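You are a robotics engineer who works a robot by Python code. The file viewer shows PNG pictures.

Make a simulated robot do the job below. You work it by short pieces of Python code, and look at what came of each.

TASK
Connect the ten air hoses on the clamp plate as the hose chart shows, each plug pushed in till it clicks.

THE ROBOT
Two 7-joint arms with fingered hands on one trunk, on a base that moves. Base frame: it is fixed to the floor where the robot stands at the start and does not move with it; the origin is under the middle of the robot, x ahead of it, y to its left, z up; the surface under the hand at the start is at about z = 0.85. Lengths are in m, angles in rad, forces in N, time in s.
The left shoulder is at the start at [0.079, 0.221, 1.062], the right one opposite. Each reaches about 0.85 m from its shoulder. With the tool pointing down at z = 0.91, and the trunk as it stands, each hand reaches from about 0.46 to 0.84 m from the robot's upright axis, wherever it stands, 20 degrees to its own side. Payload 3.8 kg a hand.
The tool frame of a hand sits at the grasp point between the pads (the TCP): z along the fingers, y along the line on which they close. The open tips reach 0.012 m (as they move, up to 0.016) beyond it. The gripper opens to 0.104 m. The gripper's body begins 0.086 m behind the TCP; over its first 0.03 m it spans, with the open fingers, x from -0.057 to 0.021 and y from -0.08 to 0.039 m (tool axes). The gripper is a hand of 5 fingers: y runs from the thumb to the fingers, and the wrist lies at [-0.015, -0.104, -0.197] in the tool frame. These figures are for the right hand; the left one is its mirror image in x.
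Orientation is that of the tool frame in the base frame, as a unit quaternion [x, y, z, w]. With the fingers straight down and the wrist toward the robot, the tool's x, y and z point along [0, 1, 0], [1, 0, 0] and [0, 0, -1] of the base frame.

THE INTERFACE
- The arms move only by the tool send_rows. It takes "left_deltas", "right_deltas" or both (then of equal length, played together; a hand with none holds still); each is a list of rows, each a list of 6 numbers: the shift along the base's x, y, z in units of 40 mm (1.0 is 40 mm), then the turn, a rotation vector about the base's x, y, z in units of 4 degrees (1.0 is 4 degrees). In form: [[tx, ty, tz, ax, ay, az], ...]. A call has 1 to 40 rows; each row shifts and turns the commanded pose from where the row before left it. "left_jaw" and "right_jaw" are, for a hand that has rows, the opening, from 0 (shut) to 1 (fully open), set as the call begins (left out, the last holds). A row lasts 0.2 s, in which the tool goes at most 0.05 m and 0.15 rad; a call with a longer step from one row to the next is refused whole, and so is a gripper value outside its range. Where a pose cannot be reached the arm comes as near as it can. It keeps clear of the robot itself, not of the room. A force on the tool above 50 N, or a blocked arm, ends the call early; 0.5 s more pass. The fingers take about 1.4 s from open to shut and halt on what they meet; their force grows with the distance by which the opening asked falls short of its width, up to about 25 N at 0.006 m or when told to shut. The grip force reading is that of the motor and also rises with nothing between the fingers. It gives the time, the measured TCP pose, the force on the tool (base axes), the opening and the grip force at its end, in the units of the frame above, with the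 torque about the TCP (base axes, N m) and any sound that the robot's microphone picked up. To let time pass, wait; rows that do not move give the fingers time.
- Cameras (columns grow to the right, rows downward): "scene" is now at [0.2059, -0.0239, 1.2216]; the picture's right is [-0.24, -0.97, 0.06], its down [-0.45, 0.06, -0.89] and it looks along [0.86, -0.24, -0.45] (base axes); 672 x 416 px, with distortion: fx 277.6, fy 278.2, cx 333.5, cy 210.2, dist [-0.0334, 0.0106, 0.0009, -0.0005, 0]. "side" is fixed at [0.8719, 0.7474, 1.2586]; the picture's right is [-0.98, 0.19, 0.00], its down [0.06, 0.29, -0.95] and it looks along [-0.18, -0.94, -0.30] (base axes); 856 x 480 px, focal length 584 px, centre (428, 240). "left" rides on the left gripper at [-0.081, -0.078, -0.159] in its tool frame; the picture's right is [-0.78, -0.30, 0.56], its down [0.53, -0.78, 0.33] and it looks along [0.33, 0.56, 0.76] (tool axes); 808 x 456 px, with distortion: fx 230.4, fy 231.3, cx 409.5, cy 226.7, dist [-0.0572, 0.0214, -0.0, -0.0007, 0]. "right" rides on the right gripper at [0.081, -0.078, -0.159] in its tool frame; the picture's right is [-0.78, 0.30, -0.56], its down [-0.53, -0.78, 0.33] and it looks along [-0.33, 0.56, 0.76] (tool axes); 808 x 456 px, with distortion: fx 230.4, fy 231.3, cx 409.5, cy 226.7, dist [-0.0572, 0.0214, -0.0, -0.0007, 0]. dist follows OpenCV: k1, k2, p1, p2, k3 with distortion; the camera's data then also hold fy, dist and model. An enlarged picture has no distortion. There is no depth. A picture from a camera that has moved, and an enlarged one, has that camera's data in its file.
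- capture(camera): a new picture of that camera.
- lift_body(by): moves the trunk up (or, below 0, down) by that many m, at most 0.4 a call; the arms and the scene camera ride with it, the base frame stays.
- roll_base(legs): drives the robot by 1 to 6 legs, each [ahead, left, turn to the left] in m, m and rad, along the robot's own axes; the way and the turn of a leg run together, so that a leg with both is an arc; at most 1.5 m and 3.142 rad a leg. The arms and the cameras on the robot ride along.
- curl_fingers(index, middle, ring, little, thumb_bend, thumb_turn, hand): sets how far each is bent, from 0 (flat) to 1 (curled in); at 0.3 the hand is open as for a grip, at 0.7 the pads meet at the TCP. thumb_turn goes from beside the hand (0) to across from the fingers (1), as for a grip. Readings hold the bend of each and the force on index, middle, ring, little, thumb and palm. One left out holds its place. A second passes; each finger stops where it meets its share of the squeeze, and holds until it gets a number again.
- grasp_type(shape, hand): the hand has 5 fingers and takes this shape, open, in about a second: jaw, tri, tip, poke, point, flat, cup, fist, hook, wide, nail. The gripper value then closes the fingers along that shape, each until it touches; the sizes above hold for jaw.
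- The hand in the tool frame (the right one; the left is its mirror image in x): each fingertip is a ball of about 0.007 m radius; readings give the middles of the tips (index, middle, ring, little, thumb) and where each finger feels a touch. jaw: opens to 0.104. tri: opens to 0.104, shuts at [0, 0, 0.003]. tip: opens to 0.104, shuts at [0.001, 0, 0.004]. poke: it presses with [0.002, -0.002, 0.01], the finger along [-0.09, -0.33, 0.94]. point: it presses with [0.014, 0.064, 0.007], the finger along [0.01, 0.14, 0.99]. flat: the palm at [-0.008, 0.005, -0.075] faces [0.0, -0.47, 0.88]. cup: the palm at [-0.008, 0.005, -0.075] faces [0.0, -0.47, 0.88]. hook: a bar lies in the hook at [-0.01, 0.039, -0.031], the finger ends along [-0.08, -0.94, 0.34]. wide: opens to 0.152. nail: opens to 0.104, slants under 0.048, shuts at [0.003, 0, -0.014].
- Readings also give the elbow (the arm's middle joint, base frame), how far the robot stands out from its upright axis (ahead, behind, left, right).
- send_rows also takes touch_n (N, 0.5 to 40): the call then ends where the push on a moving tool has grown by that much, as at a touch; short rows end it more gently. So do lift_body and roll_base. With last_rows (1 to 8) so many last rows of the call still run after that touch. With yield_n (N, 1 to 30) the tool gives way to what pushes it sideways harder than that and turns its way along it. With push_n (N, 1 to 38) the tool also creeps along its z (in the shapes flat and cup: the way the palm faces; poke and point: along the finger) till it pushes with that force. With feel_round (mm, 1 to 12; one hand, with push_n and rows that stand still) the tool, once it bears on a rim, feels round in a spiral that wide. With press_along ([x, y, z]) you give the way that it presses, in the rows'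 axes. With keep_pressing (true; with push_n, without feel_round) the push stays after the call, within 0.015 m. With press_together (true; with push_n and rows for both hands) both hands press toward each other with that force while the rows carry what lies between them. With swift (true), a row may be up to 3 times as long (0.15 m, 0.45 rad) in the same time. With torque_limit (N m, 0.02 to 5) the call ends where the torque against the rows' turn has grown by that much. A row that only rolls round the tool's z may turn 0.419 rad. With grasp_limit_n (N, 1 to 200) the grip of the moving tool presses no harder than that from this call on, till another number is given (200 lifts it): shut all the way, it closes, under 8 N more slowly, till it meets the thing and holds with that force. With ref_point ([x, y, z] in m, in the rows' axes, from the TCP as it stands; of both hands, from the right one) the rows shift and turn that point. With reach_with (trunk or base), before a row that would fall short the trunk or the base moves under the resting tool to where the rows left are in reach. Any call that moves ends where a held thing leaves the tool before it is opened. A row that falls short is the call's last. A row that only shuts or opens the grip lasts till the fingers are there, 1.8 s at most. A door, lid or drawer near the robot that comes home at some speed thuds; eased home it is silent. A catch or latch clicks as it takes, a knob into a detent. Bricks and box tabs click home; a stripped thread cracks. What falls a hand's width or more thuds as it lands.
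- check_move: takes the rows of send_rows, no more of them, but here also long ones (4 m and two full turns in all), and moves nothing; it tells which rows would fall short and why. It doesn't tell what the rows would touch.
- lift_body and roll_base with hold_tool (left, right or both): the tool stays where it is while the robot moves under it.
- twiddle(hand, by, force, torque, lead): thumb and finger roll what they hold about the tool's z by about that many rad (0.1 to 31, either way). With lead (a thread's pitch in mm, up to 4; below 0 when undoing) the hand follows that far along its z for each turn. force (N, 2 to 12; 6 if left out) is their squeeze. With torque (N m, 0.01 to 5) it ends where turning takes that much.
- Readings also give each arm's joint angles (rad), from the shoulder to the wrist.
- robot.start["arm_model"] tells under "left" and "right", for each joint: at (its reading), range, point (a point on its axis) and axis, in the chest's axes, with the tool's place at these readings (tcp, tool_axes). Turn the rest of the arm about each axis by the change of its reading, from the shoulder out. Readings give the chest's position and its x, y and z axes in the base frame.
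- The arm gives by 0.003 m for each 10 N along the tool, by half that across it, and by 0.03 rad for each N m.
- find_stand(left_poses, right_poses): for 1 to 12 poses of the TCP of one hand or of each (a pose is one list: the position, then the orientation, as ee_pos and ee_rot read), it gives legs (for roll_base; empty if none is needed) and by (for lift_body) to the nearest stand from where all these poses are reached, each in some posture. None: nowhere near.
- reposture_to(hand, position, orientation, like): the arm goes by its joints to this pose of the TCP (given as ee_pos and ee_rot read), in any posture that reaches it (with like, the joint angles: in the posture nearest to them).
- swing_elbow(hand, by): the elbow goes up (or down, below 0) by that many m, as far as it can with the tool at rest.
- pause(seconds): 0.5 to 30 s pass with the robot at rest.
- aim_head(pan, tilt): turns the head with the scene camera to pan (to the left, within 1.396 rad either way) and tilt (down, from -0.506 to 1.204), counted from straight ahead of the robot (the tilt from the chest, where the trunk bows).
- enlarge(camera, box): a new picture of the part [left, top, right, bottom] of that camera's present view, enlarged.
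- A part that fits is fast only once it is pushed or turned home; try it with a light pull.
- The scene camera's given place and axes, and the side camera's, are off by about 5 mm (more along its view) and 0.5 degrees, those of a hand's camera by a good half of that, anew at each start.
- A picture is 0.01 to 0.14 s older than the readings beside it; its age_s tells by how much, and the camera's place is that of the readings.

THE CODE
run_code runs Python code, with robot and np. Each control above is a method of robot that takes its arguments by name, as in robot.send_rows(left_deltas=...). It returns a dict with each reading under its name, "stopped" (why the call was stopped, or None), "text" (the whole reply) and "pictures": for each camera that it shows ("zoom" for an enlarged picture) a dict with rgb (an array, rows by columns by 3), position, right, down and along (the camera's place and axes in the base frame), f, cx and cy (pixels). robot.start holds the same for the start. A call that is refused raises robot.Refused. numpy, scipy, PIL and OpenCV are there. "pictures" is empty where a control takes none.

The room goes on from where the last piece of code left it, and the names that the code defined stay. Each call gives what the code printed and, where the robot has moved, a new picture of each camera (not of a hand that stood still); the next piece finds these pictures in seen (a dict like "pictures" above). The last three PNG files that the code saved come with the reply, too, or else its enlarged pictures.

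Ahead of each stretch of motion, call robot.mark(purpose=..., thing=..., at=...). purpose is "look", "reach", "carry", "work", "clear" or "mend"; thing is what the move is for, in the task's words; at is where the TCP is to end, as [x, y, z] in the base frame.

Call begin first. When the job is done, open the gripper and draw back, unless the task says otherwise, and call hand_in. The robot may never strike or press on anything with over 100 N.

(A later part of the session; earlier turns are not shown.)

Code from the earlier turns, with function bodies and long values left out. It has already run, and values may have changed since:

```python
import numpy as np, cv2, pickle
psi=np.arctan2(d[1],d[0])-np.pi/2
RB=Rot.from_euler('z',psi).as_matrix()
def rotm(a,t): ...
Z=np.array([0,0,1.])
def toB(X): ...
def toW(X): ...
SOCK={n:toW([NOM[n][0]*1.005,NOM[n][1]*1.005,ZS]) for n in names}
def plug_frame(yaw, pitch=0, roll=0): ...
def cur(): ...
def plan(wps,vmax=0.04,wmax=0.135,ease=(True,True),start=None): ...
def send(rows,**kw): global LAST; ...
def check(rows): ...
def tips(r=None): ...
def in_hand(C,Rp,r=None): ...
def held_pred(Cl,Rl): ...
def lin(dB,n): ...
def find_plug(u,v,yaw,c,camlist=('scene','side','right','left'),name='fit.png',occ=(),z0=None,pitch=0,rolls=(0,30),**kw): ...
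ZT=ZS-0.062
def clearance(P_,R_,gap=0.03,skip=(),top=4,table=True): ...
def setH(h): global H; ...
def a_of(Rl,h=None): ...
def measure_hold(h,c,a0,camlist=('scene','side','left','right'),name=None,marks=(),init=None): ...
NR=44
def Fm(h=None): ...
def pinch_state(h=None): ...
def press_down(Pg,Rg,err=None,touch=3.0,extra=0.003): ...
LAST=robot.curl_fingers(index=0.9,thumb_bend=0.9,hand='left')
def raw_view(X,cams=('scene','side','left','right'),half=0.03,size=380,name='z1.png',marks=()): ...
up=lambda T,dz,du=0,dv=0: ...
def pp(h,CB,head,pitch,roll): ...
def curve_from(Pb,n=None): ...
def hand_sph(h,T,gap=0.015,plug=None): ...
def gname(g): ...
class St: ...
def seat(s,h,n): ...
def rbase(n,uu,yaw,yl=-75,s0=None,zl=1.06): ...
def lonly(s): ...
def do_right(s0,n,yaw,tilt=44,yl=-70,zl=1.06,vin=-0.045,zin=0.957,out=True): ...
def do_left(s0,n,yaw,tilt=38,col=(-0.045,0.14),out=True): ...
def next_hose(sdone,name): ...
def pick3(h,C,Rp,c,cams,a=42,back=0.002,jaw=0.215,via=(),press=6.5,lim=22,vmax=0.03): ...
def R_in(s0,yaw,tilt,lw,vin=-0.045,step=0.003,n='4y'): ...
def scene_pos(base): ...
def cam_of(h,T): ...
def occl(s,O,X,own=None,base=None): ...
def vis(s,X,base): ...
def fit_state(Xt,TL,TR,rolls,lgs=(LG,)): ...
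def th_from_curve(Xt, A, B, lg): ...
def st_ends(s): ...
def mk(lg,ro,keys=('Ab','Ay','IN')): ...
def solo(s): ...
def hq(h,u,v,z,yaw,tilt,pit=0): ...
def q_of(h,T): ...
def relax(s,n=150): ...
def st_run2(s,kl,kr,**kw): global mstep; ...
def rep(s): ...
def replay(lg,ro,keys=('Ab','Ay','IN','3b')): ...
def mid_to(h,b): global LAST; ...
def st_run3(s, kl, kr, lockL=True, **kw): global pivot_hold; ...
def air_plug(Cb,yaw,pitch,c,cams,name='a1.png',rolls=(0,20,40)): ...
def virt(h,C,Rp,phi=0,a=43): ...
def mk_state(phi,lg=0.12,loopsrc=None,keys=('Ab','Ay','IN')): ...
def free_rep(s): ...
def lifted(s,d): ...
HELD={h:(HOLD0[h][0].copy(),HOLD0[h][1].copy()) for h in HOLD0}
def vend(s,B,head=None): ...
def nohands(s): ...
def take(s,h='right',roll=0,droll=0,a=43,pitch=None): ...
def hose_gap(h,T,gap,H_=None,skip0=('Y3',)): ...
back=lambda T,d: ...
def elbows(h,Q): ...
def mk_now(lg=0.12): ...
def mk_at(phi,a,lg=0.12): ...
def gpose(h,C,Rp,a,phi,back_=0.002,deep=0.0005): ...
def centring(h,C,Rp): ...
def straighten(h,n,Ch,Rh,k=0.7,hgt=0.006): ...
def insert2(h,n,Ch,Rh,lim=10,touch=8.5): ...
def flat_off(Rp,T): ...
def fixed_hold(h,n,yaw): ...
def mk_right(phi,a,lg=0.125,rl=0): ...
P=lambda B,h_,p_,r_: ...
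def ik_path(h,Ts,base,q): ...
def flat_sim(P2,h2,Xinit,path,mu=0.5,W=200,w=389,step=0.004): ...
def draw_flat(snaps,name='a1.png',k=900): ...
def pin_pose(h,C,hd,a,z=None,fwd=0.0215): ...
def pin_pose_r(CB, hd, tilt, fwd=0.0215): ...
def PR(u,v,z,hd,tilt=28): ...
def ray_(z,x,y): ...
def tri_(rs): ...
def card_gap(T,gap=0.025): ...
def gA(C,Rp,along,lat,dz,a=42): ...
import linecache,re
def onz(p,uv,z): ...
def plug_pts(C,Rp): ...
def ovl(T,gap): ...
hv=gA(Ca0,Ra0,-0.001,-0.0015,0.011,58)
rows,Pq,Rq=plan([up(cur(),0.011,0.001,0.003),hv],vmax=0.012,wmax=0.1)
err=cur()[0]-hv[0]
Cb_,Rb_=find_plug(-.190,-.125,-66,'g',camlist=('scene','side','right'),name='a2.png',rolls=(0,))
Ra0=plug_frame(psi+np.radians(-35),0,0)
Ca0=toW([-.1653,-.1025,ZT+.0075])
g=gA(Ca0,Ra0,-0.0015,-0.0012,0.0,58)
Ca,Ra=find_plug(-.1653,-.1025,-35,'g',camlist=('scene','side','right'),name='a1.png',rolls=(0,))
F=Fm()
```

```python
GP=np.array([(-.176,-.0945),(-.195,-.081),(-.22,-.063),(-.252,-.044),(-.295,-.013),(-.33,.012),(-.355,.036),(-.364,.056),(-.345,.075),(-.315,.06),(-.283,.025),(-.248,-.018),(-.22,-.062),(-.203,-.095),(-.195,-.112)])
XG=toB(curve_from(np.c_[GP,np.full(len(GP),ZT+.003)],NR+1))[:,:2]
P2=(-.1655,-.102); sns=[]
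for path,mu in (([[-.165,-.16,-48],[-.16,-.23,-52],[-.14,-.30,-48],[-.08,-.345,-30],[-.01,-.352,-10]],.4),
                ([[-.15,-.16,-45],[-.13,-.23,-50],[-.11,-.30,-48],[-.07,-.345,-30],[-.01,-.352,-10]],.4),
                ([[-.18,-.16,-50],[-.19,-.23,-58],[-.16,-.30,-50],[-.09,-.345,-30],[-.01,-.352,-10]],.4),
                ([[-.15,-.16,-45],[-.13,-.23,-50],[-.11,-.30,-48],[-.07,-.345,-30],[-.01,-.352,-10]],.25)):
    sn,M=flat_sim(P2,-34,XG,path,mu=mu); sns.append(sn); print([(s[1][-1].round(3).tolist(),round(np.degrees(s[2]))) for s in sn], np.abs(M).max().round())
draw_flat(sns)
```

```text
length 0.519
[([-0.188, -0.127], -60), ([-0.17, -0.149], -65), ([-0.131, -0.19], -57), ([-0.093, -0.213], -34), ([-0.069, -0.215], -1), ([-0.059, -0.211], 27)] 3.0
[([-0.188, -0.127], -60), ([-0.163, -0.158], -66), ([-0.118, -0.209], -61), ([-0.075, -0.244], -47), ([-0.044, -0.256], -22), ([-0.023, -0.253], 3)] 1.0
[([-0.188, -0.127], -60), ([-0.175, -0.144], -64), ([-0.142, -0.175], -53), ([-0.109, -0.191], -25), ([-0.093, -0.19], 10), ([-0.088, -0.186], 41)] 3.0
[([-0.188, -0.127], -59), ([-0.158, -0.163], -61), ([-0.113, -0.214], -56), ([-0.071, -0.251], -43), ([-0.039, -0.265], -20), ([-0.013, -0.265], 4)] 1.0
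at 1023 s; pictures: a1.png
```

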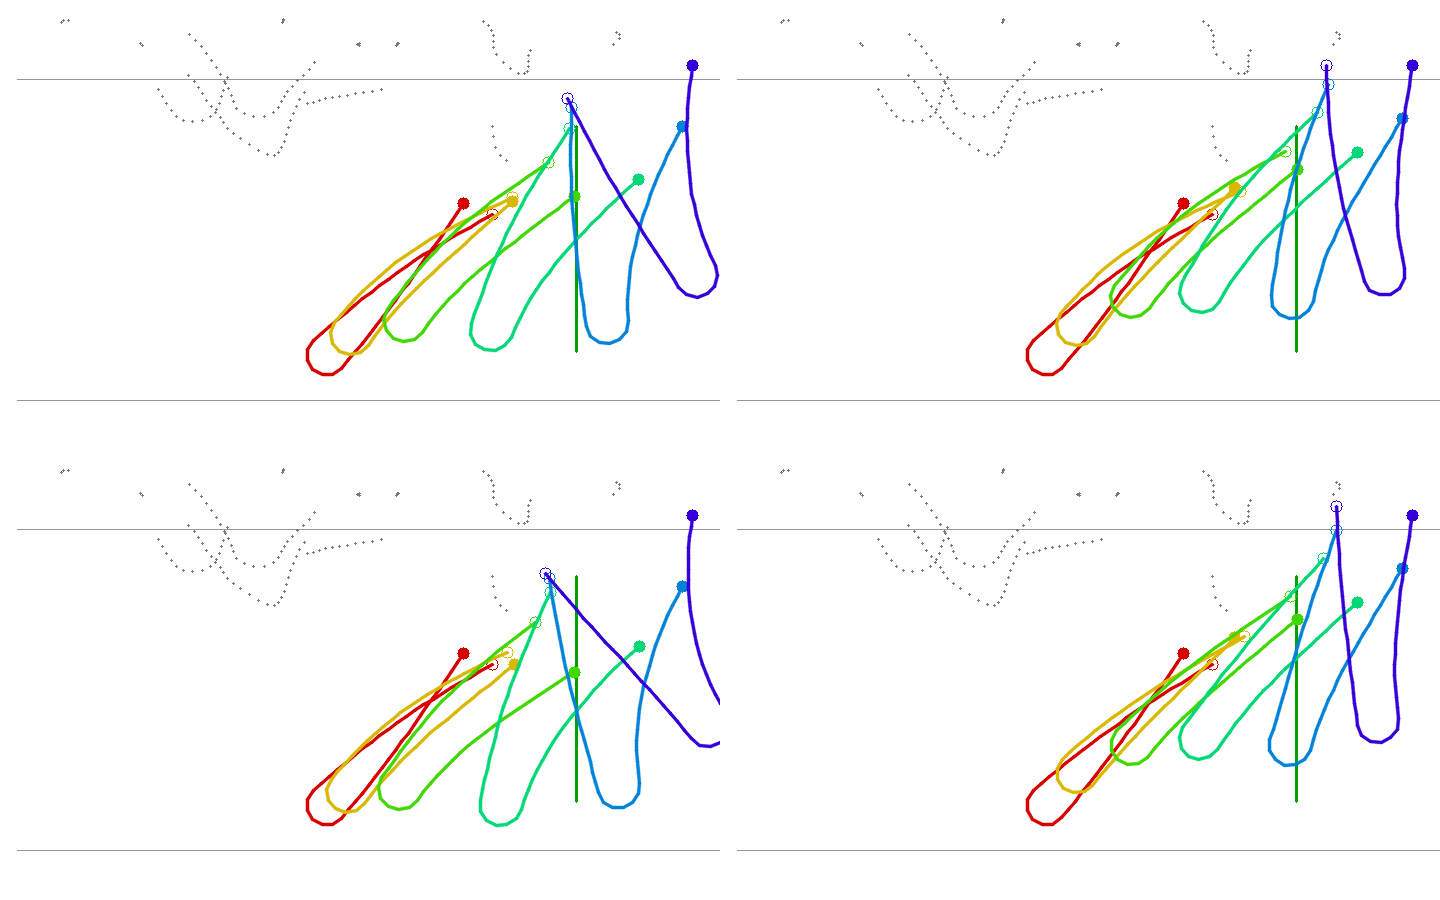

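```python
setH('right'); robot.mark(purpose='carry',thing='green hose plug to BLOW',at=(SOCK['BLOW']+Z*0.04).tolist())
keys=[pp('right',[-.167,-.105,.876],-36,0,0),pp('right',[-.188,-.16,.897],-50,0,8),pp('right',[-.205,-.23,.908],-58,3,24),pp('right',[-.19,-.30,.925],-54,10,48)]
rows,Pq,Rq=plan(keys,vmax=0.026,start=(cur()[0]-Z*0.002,cur()[1])); check(rows)
for P_,R_ in list(zip(Pq,Rq))[::2]: print(toB(P_).round(3),clearance(P_,R_,0.015,top=1),toB(P_+R_@[-0.015,-0.104,-0.197]).round(2),toB(P_+R_@[0.081,-0.078,-0.159]).round(2))
send([[0,0,0.004/0.04,0,0,0]]+[[r[0],r[1],r[2]-(0.002/0.04 if i<2 else 0)]+list(r[3:]) for i,r in enumerate(rows)],jaw=0.0,grasp_limit_n=10); pinch_state()
Cp,Rp_=held_pred(*HELD['right']); raw_view(Cp,half=0.035,size=450,cams=('scene','side','right'))
```

```text
13 rows: every row is in reach
right fingertips at the last pose, as now bent (base frame): [[0.581, -0.45, 0.933], [0.525, -0.448, 0.964], [0.516, -0.463, 0.97], [0.511, -0.474, 0.974], [0.562, -0.453, 0.916]]
[-0.17  -0.1    0.871] [(0.0114, 'table', 'idxT')] [-0.31 -0.13  1.05] [-0.34 -0.08  0.96]
[-0.18  -0.123  0.894] [(0.0338, 'table', 'thT')] [-0.33 -0.14  1.06] [-0.35 -0.08  0.98]
[-0.194 -0.163  0.904] [(0.0426, 'table', 'thT')] [-0.35 -0.18  1.06] [-0.36 -0.1   0.98]
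[-0.207 -0.204  0.91 ] [(0.0461, 'table', 'thT')] [-0.38 -0.22  1.04] [-0.38 -0.14  0.98]
[-0.209 -0.244  0.917] [(0.0503, 'table', 'thT')] [-0.4  -0.27  1.02] [-0.38 -0.18  0.97]
[-0.203 -0.28   0.925] [(0.0561, 'table', 'thT')] [-0.41 -0.32  1.  ] [-0.39 -0.23  0.96]
[-0.196 -0.299  0.93 ] [(0.0598, 'table', 'thT')] [-0.41 -0.35  0.98] [-0.38 -0.25  0.96]
t 1024.1 stop: stopped in row 5 (right hand): the held thing left the tool; the commanded pose is now the measured one | tcpB [-0.1737 -0.1074  0.8862] F [ 0.6  0.8 -0.3] gap 0.0003 ff [0.0, 0.1, 0.0, 0.0, 0.0, 0.0] q [ 0.98  1.   -1.14  2.06  0.64 -0.87 -0.06] []
   right pinch: tips dx 0.0020 dy 0.0127 dz 0.0024 force 0.0 0.0
at 1024 s; pictures: scene, right, side, z1.png
```

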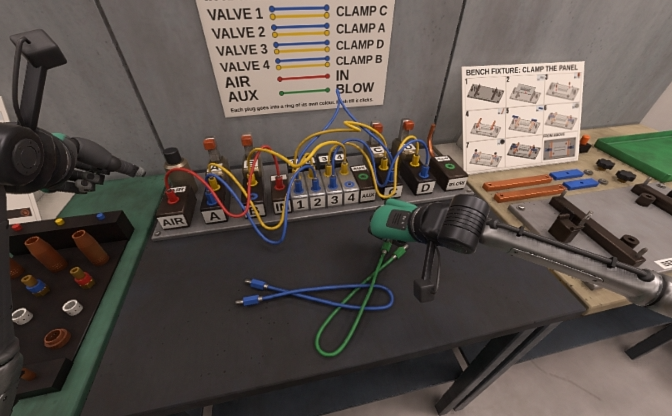

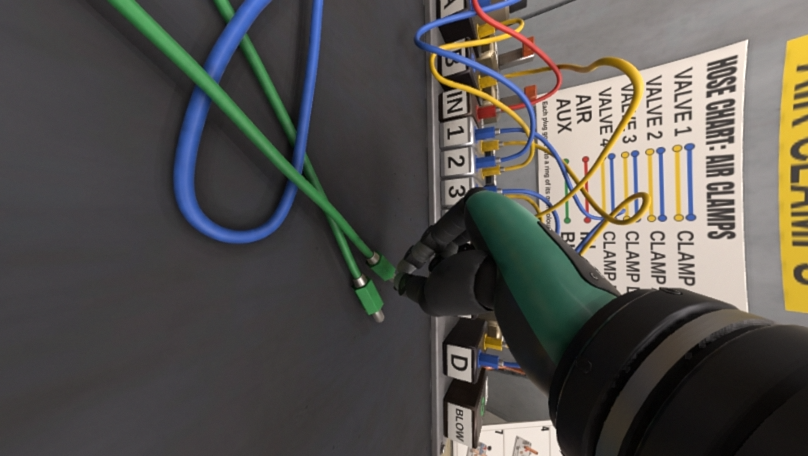

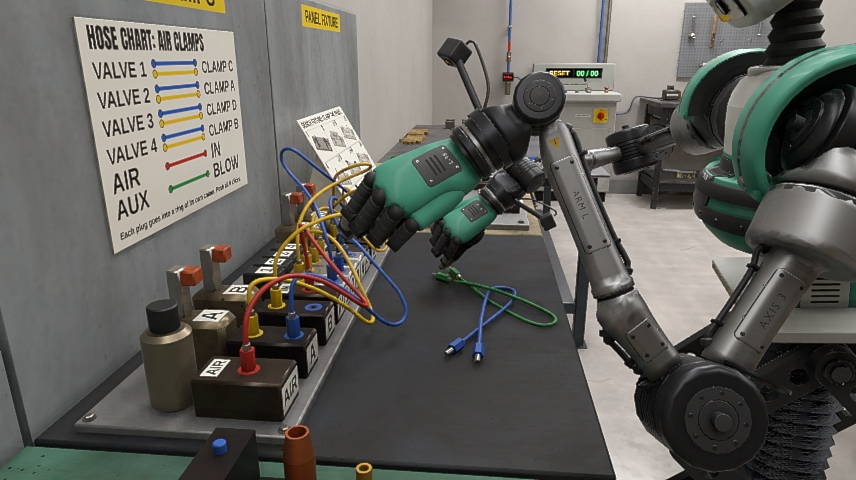

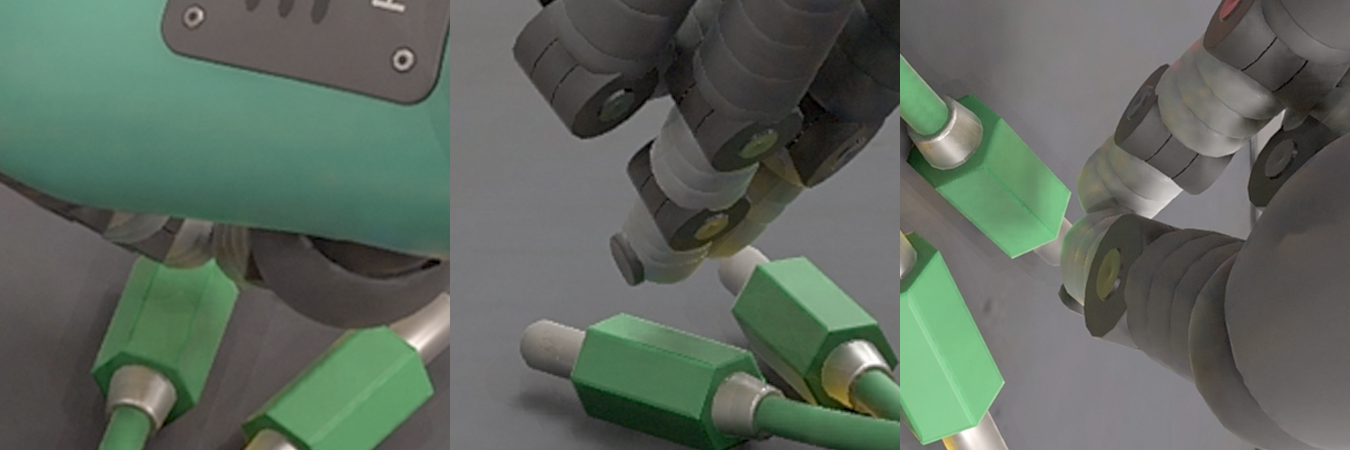

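```python
ks=sorted([k for k in linecache.cache if re.fullmatch(r'code\d+',k)],key=lambda k:int(k[4:]))
print(len(ks),ks[-1])
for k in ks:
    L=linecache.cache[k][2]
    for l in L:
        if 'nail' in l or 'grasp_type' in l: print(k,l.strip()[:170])
print('----')
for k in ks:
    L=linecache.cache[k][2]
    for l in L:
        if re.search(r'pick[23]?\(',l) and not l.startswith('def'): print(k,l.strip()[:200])
```

```text
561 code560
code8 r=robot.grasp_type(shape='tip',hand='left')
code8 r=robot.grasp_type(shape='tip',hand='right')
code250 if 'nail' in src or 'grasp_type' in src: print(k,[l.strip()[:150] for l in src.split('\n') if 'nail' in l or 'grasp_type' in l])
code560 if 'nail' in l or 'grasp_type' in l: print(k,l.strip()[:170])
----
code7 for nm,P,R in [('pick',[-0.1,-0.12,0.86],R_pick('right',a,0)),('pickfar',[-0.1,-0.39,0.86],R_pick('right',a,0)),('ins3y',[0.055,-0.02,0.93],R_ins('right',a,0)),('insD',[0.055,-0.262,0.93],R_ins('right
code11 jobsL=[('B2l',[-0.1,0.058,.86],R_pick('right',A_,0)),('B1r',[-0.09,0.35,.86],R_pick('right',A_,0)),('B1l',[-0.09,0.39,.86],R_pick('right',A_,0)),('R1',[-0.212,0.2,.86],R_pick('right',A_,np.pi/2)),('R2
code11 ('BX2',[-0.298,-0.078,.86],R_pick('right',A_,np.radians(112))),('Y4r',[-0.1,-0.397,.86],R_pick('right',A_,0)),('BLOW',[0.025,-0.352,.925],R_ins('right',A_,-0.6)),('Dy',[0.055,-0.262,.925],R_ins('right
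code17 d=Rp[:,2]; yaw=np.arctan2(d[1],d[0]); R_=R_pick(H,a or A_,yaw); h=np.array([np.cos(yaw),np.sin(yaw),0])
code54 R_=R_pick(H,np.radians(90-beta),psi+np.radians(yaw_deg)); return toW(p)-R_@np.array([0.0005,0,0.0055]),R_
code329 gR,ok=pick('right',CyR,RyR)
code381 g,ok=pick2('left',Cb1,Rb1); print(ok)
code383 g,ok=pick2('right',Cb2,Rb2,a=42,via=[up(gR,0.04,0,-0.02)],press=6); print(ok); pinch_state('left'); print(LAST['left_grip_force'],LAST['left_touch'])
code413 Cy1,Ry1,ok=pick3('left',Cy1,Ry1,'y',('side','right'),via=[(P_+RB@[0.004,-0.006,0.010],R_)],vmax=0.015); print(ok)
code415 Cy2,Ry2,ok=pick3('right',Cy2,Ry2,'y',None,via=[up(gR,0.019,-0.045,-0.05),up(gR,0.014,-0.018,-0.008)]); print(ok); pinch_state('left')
at 1024 s; pictures: none, as the robot has not moved
```

```python
Ca,Ra=find_plug(-.167,-.102,-35,'g',camlist=('scene','side','right'),name='a1.png',rolls=(0,))
Cb_,Rb_=find_plug(-.191,-.125,-63,'g',camlist=('scene','side','right'),name='a2.png',rolls=(0,))
b_=toB(Ca); d_=Ra[:,2]@RB; ha=np.degrees(np.arctan2(d_[1],d_[0]))
Ra0=plug_frame(psi+np.radians(ha),0,0); Ca0=toW([b_[0],b_[1],ZT+.0075])
for a in (38,42,46):
    for lat in (-0.0015,-0.005):
        print(a,lat,ovl(gA(Ca0,Ra0,-0.002,lat,0.001,a),0.021))
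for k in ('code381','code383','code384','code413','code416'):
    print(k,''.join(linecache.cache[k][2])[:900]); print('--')
```

```text
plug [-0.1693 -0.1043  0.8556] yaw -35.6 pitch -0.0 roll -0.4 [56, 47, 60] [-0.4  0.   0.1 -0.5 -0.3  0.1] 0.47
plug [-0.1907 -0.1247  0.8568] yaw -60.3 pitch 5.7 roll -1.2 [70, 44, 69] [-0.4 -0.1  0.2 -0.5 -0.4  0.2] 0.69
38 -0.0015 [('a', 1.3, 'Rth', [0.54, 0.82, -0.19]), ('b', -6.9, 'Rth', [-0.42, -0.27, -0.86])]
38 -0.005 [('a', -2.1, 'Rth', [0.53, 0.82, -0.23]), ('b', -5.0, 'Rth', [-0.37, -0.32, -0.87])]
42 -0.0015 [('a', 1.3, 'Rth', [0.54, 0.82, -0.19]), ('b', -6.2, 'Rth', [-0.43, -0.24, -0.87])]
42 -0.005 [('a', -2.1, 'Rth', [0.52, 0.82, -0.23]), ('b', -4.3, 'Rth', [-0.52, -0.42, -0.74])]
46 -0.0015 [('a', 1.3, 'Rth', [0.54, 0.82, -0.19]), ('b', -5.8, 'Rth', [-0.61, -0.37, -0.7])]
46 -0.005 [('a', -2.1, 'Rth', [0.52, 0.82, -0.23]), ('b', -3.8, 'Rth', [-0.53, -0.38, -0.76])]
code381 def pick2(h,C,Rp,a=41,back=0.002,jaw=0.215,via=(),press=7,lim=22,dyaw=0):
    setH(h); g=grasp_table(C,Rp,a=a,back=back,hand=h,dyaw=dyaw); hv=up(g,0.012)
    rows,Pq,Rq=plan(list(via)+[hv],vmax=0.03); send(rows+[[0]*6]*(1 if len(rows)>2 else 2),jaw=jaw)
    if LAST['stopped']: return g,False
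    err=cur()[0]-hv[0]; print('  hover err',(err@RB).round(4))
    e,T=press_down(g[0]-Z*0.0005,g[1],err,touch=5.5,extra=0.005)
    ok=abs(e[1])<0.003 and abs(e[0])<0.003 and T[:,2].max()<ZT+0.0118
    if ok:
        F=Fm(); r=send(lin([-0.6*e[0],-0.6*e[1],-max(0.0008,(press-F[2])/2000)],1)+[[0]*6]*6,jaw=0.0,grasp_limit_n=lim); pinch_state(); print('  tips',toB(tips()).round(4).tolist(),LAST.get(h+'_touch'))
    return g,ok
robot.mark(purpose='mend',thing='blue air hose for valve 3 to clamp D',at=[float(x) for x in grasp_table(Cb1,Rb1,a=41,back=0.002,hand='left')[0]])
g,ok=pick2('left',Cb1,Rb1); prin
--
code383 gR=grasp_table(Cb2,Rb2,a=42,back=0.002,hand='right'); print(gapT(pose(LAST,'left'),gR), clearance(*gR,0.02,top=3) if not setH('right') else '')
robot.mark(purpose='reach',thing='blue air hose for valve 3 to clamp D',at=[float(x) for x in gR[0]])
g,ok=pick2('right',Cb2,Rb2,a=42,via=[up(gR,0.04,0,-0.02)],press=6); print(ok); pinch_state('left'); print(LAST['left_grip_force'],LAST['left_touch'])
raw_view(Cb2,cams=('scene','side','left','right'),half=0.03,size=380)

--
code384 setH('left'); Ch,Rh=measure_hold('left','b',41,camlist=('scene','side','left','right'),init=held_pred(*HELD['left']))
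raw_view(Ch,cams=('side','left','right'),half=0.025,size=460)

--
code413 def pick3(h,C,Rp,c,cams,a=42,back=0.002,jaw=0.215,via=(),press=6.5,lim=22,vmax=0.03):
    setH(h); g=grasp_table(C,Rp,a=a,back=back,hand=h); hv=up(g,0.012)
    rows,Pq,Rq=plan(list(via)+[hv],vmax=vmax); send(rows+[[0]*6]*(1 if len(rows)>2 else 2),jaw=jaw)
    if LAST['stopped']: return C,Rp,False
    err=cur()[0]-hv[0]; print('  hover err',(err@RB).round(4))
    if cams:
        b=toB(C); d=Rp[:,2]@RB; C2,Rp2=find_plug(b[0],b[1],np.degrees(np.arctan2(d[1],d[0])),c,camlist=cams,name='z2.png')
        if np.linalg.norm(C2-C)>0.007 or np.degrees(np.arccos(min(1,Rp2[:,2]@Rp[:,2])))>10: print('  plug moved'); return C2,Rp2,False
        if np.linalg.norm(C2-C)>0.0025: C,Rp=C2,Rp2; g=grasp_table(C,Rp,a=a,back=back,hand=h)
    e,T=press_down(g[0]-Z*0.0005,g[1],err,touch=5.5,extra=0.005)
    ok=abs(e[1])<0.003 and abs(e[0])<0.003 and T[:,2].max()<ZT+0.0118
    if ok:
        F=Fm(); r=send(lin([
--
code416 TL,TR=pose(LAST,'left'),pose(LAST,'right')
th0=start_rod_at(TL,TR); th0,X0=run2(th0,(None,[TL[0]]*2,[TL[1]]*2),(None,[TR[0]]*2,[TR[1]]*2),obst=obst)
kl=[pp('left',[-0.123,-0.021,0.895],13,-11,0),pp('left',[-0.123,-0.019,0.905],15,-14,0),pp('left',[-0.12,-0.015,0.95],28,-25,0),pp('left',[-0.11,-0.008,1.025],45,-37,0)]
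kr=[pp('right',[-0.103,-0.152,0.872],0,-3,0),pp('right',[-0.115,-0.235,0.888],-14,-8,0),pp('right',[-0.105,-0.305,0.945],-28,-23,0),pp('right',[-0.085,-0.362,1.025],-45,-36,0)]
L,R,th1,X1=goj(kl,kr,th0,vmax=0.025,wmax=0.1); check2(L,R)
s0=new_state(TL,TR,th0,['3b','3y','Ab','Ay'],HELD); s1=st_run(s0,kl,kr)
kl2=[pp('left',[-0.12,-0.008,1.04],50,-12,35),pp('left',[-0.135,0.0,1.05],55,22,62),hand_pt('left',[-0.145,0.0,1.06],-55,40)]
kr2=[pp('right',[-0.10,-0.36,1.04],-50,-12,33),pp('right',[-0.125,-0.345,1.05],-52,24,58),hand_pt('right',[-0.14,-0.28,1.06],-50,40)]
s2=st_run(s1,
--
at 1024 s; pictures: a1.png, a2.png
```

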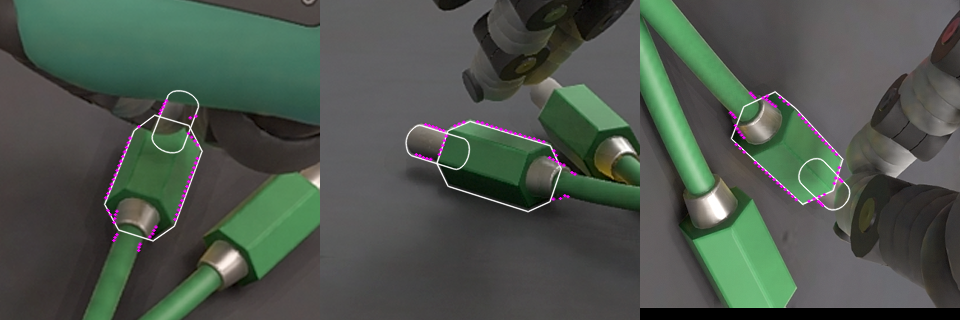

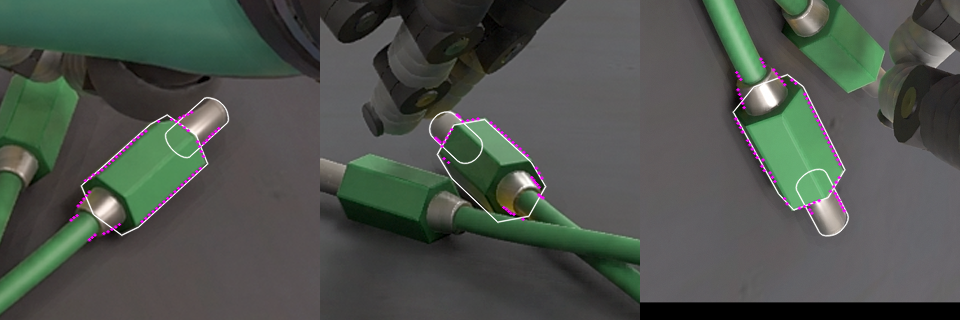

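```python
robot.mark(purpose='mend',thing='green hose plug for BLOW',at=Ca.tolist())
setH('right'); hv=gA(Ca0,Ra0,-0.0005,-0.0025,0.012,60)
rows,Pq,Rq=plan([hv],vmax=0.006,ease=(False,False)); print(len(rows))
send([[0]*6]+rows+[[0]*6],jaw=0.2,grasp_limit_n=200,touch_n=6); err=cur()[0]-hv[0]; print((err@RB).round(4),toB(tips()).round(4))
centring('right',Ca0,Ra0)
print(ovl(gA(Ca0,Ra0,-0.0005,-0.0025,0.003,60),0.021))
```

```text
3
t 1026.0 stop: None | tcpB [-0.1695 -0.1026  0.8727] F [-1.4  0.5  0.1] gap 0.0212 ff [0.1, 0.0, 0.1, 0.0, 0.1, 0.0] q [ 1.01  0.96 -1.17  2.    0.75 -0.86 -0.17] []
[-0.0001 -0.0014 -0.0005] [[-0.1586 -0.0899  0.8692]
 [-0.1798 -0.1187  0.8703]]
  plug centre from the tips (mm): outward 13.4 along pin -0.1 across -0.0
[('a', 0.9, 'Rth', [0.57, 0.76, -0.31]), ('b', -2.2, 'Rth', [-0.57, -0.38, -0.73])]
at 1026 s; pictures: scene, right, side
```

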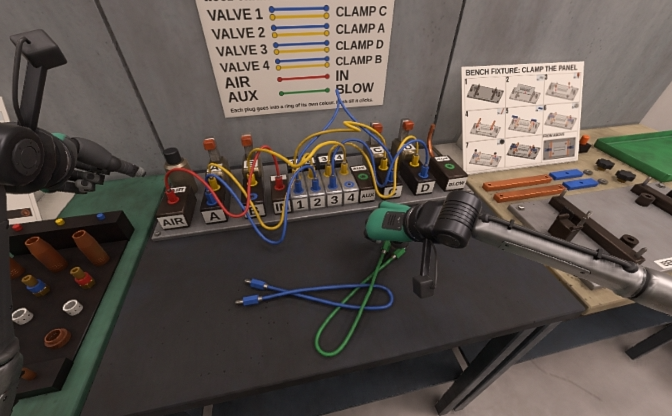

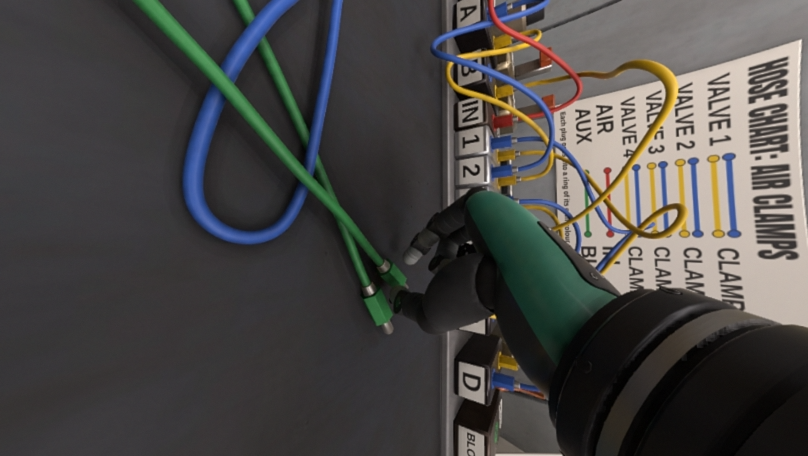

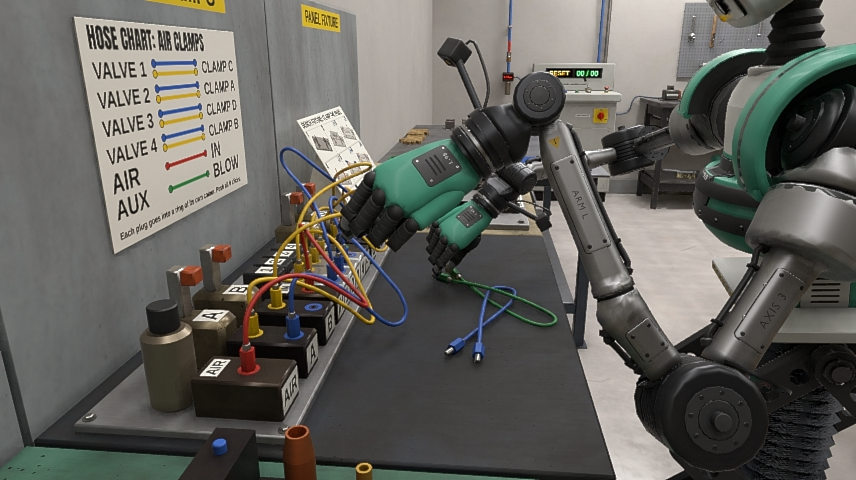

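```python
way=[gA(Ca0,Ra0,-0.001,-0.0035,0.0045,60),gA(Ca0,Ra0,-0.0015,-0.009,0.0035,56),gA(Ca0,Ra0,-0.002,-0.016,0.0035,41)]
rows,Pq,Rq=plan(way,vmax=0.005,wmax=0.08,ease=(False,True)); print(len(rows))
send(rows+[[0]*6],touch_n=6); err=cur()[0]-way[-1][0]; print((err@RB).round(4),toB(tips()).round(4))
Ca,Ra=find_plug(-.161,-.094,-30,'g',camlist=('scene','side','right'),name='a1.png',rolls=(0,))
Cb_,Rb_=find_plug(-.191,-.125,-62,'g',camlist=('scene','side','right'),name='a2.png',rolls=(0,))
centring('right',Ca,Ra)
```

```text
8
t 1028.1 stop: None | tcpB [-0.1635 -0.0879  0.8644] F [ 0.  -0.5  0.1] gap 0.0212 ff [0.0, 0.0, 0.0, 0.0, 0.1, 0.0] q [ 0.85  0.9  -1.19  2.07  0.12 -0.89  0.02] []
[0.0001 0.0009 0.0004] [[-0.1516 -0.0758  0.8617]
 [-0.1722 -0.1051  0.8635]]
plug [-0.1578 -0.0947  0.855 ] yaw -29.2 pitch 0.5 roll -1.5 [3, 11, 36] [-0.4 -0.1  0.1 -0.3 -0.4  0.2] 0.69
plug [-0.1867 -0.1276  0.8559] yaw -58.5 pitch 4.0 roll -0.0 [2, 10, 60] [ 0.  0. -0.  0.  0.  0.] 0.49
  plug centre from the tips (mm): outward 7.8 along pin 5.6 across -1.0
at 1028 s; pictures: scene, right, side, a1.png, a2.png
```

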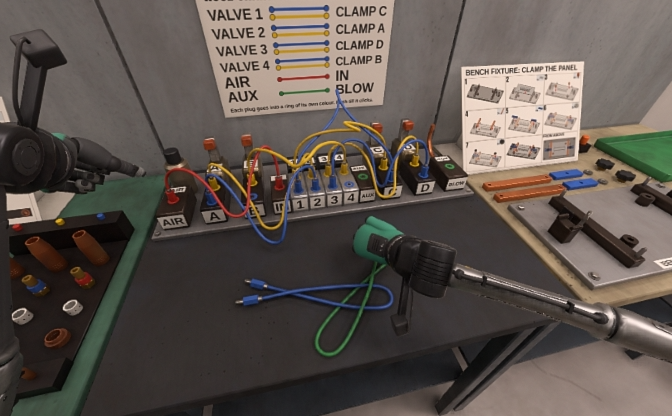

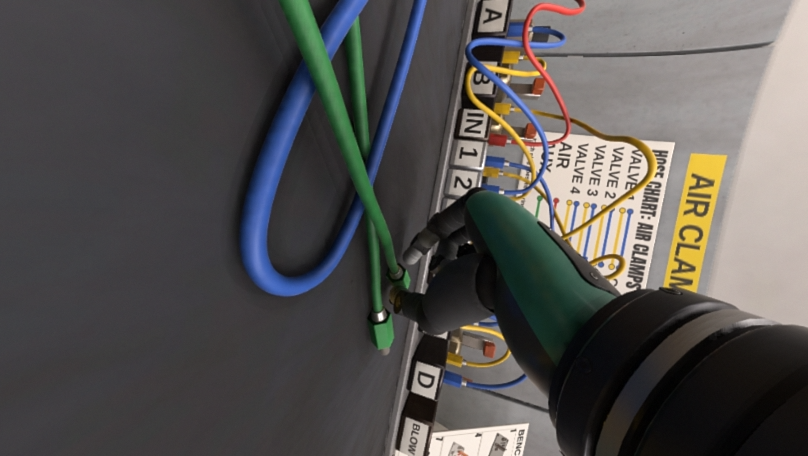

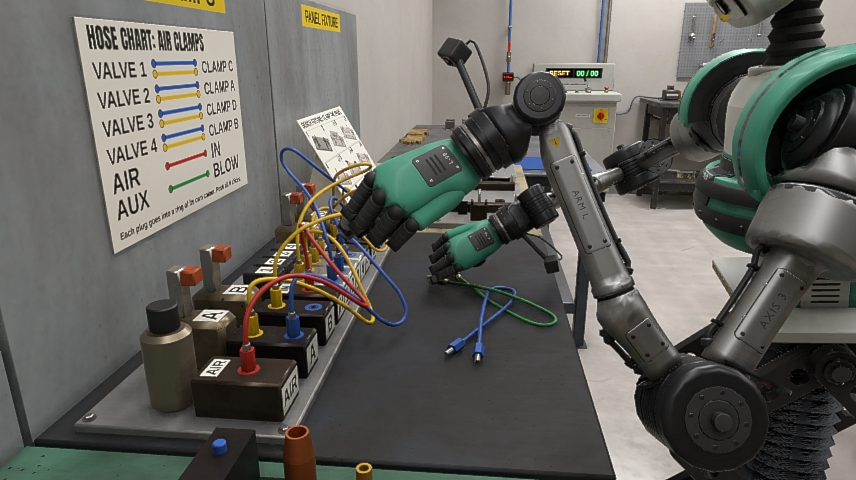

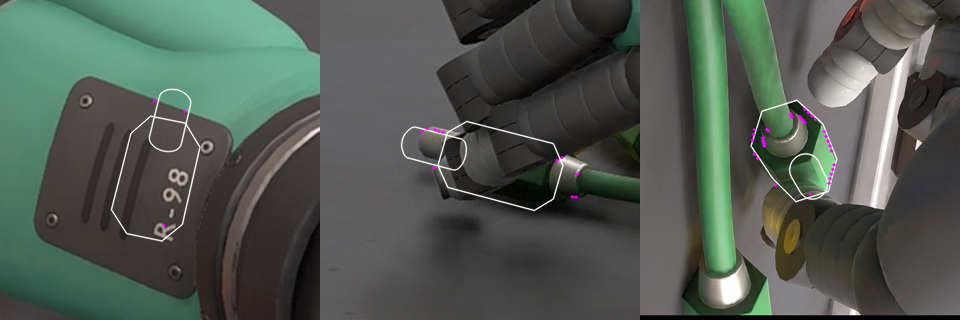

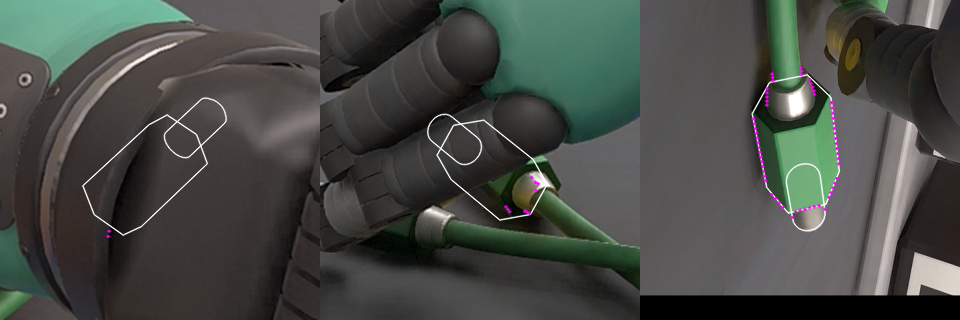

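```python
Ra0=plug_frame(psi+np.radians(-31),0,0); Ca0=toW([-.1612,-.0930,ZT+.0075])
g=gA(Ca0,Ra0,-0.002,0,0,40); g=(g[0],rotm(Ra0[:,2],np.radians(2.0))@g[1]); print(toB(g[0]+tips_t@g[1].T).round(4) if 'tips_t' in globals() else '')
Tt=np.array(LAST['right_fingertips'])[[0,4]]; print(toB(g[0]+Tt@g[1].T).round(4))
e,T=press_down(g[0]-Z*0.0005,g[1],err,touch=5.5,extra=0.005); print(LAST.get('right_touch'),Fm())
raw_view(Ca0,half=0.03,size=450,cams=('side','right'),marks=[Ca0+Ra0[:,2]*0.028,Ca0-Ra0[:,2]*0.013])
```

```text
[[-0.1541 -0.0777  0.8583]
 [-0.1723 -0.1086  0.8591]]
t 1029.8 stop: stopped in row 6 (right hand): the force on the tool changed by as much as was asked; the commanded pose now lies on the row's line, as far along as the tool got | tcpB [-0.1663 -0.0897  0.8611] F [-0.1 -0.6  1.9] gap 0.0204 ff [0.0, 0.0, 0.0, 0.1, 2.6, 0.1] q [ 0.83  0.96 -1.19  2.07  0.12 -0.74 -0.  ] []
  off [-0.0013  0.001   0.0011] tips [[-0.1554, -0.0767, 0.8589], [-0.1734, -0.1077, 0.8598]]
[None, None, None, None, [0.0011, -0.0214, 0.0123]] [-0.1476 -0.5641  1.9   ]
at 1030 s; pictures: scene, right, side, z1.png
```

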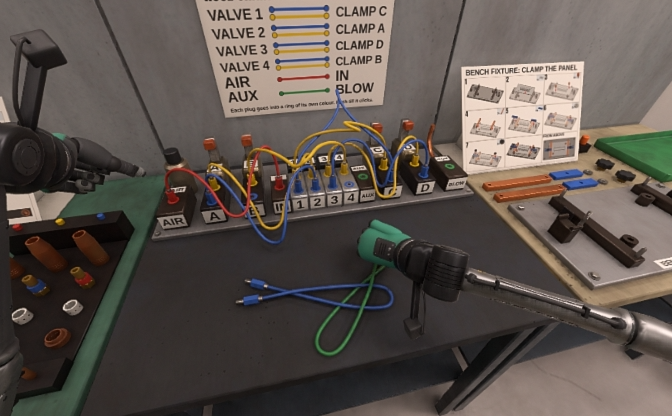

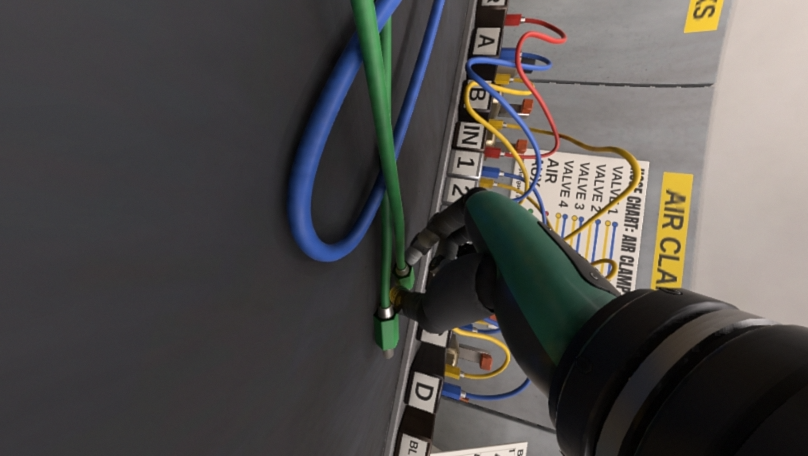

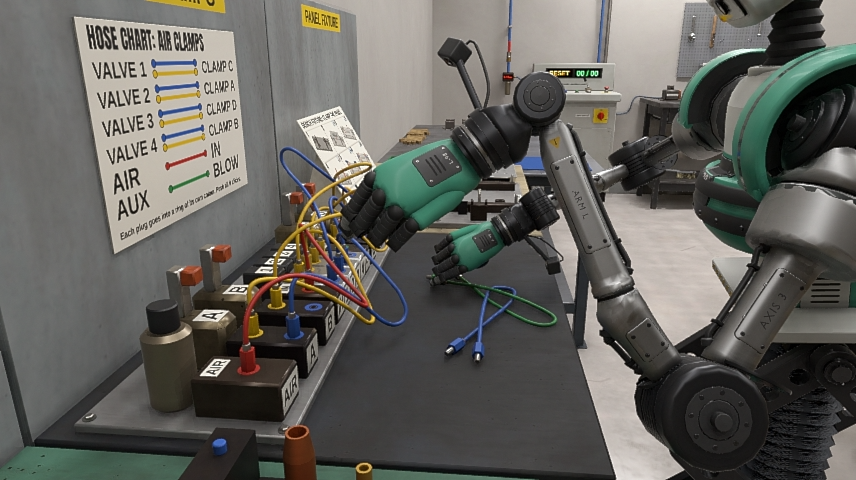

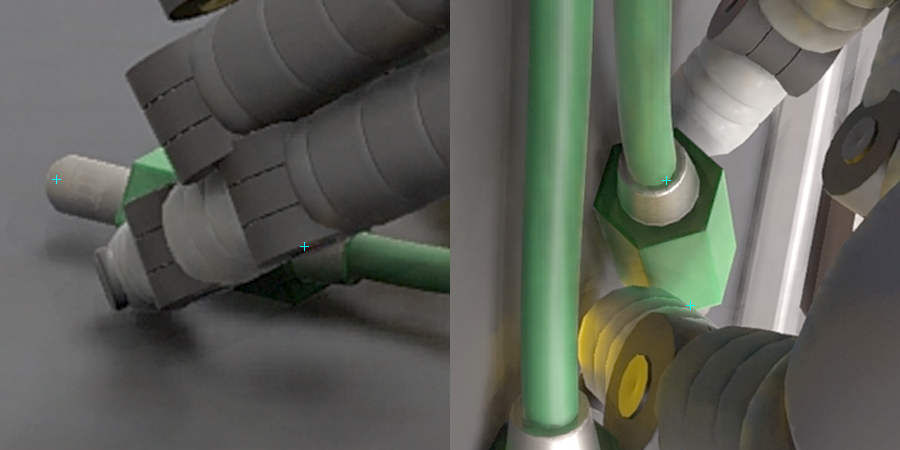

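```python
F=Fm(); r=send(lin([0.0008,-0.0004,-max(0.0008,(7.5-F[2])/2000)],1)+[[0]*6]*6,jaw=0.0,grasp_limit_n=22); pinch_state(); print(toB(tips()).round(4).tolist(),LAST.get('right_touch'))
HELD['right']=in_hand(Ca0+Z*0.0003,Ra0)
raw_view(Ca0,half=0.025,size=450,cams=('side','right'),name='z2.png')
robot.mark(purpose='carry',thing='green hose plug to BLOW',at=(SOCK['BLOW']+Z*0.04).tolist())
send(lin([0,0,0.006],2)+lin([-0.001,-0.002,0.018],3),jaw=0.0,grasp_limit_n=22); pinch_state(); print(LAST.get('right_touch'))
Cp,Rp_=held_pred(*HELD['right']); raw_view(Cp,half=0.025,size=450,cams=('side','right'))
```

```text
t 1031.7 stop: None | tcpB [-0.1653 -0.0912  0.8598] F [0.4 0.9 5.3] gap 0.0082 ff [23.9, 0.0, 0.0, 0.0, 17.9, 0.0] q [ 0.83  0.96 -1.19  2.07  0.12 -0.73 -0.  ] []
   right pinch: tips dx 0.0021 dy 0.0204 dz 0.0013 force 23.9 17.9
[[-0.1582, -0.0834, 0.8572], [-0.1683, -0.1012, 0.859]] [[0.0007, 0.0101, 0.0057], None, None, None, [0.0003, -0.005, 0.0018]]
t 1033.5 stop: None | tcpB [-0.166  -0.0935  0.8802] F [-0.1  0.3 -0.4] gap 0.0097 ff [8.5, 0.0, 0.1, 0.0, 8.5, 0.0] q [ 0.86  0.98 -1.18  2.11  0.18 -0.77 -0.03] []
   right pinch: tips dx -0.0001 dy 0.0210 dz -0.0005 force 8.5 8.5
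[[0.0008, 0.008, 0.0037], None, None, None, [0.0014, -0.0065, 0.0035]]
at 1034 s; pictures: scene, right, side, z2.png, z1.png
```

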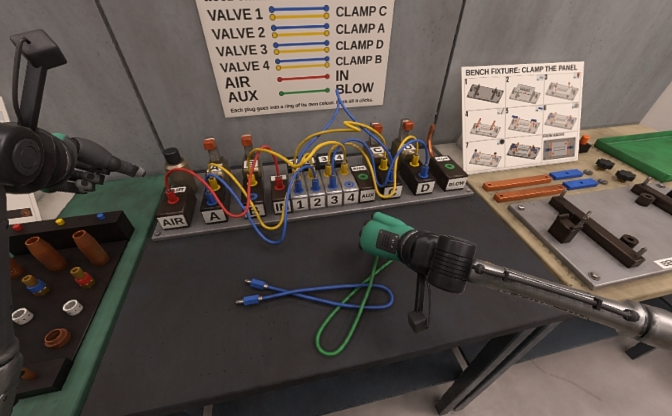

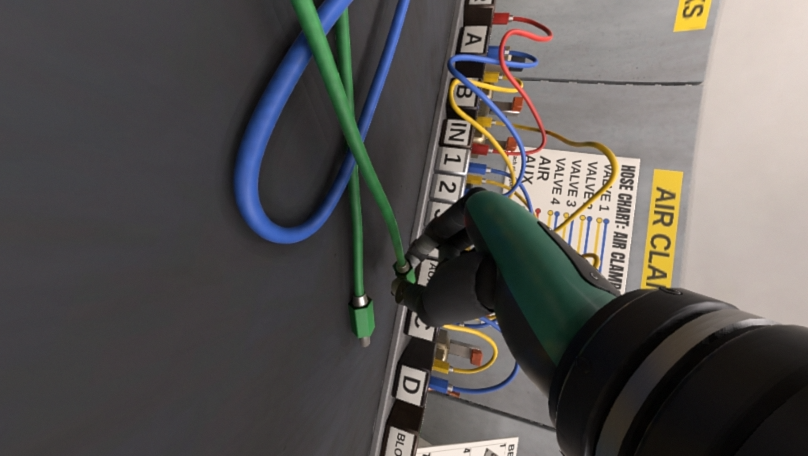

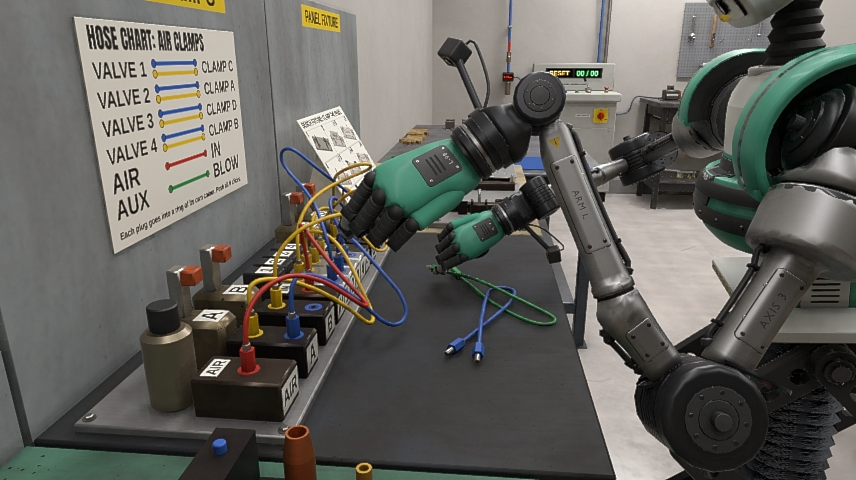

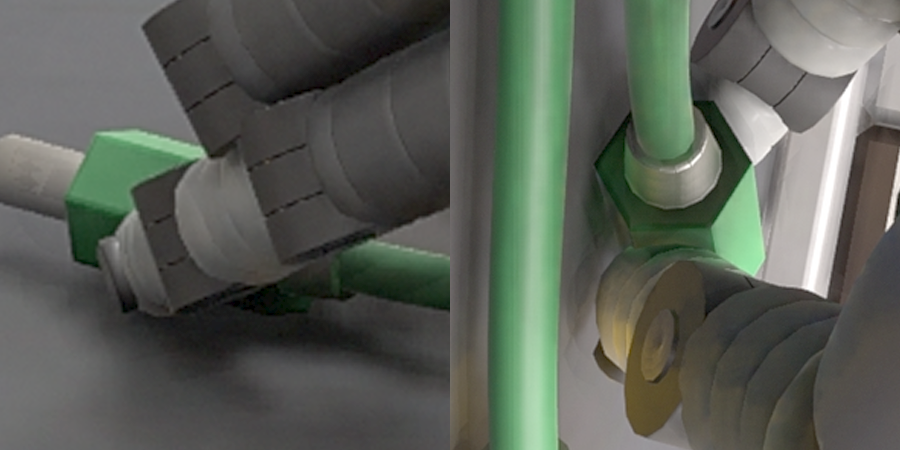

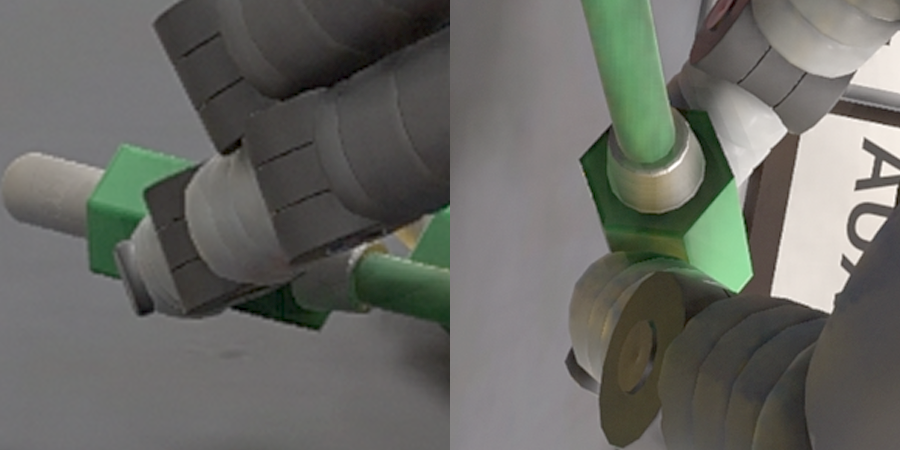

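```python
Ch,Rh=measure_hold('right','g',40,camlist=('side','right'),init=held_pred(*HELD['right'])); centring('right',Ch,Rh); print(a_of(HELD['right'][1],'right'))
keys=[pp('right',[-.168,-.115,.892],-38,-3,0),pp('right',[-.188,-.165,.900],-50,-2,8),pp('right',[-.205,-.23,.912],-58,2,24),pp('right',[-.19,-.30,.935],-54,14,48)]
rows,Pq,Rq=plan(keys,vmax=0.026); check(rows)
for P_,R_ in list(zip(Pq,Rq))[::2]+[(Pq[-1],Rq[-1])]: print(toB(P_).round(3),clearance(P_,R_,0.015,top=1),toB(P_+R_@[-0.015,-0.104,-0.197]).round(2),toB(P_+R_@[0.081,-0.078,-0.159]).round(3))
```

```text
held: Cl [0.0005 0.0013 0.0061] a 41.1 side 1.2 axisB [ 0.8695 -0.4934  0.0216] tipB [-0.1372 -0.1084  0.8765] grip at -0.0023 [38, 30] [0.  0.2 0.2 0.1] 0.45
  plug centre from the tips (mm): outward 1.8 along pin 3.0 across 2.7
41.09297637058786
13 rows: every row is in reach
right fingertips at the last pose, as now bent (base frame): [[0.578, -0.451, 0.942], [0.526, -0.434, 0.976], [0.516, -0.445, 0.984], [0.508, -0.454, 0.989], [0.563, -0.451, 0.927]]
[-0.167 -0.099  0.887] [(0.0278, 'table', 'thT')] [-0.35 -0.11  1.02] [-0.356 -0.068  0.923]
[-0.179 -0.129  0.9  ] [(0.0404, 'table', 'thT')] [-0.36 -0.11  1.03] [-0.36  -0.066  0.931]
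[-0.194 -0.169  0.905] [(0.044, 'table', 'thT')] [-0.38 -0.13  1.02] [-0.368 -0.084  0.93 ]
[-0.207 -0.209  0.912] [(0.0482, 'table', 'thT')] [-0.4  -0.17  1.01] [-0.375 -0.112  0.93 ]
[-0.209 -0.247  0.92 ] [(0.0542, 'table', 'thT')] [-0.41 -0.22  1.  ] [-0.375 -0.146  0.937]
[-0.202 -0.281  0.932] [(0.0629, 'table', 'thT')] [-0.42 -0.27  1.  ] [-0.37  -0.185  0.949]
[-0.195 -0.299  0.938] [(0.0686, 'table', 'thT')] [-0.41 -0.29  0.99] [-0.365 -0.205  0.955]
[-0.195 -0.299  0.938] [(0.0686, 'table', 'thT')] [-0.41 -0.29  0.99] [-0.365 -0.205  0.955]
at 1034 s; pictures: scene, side, right.png
```

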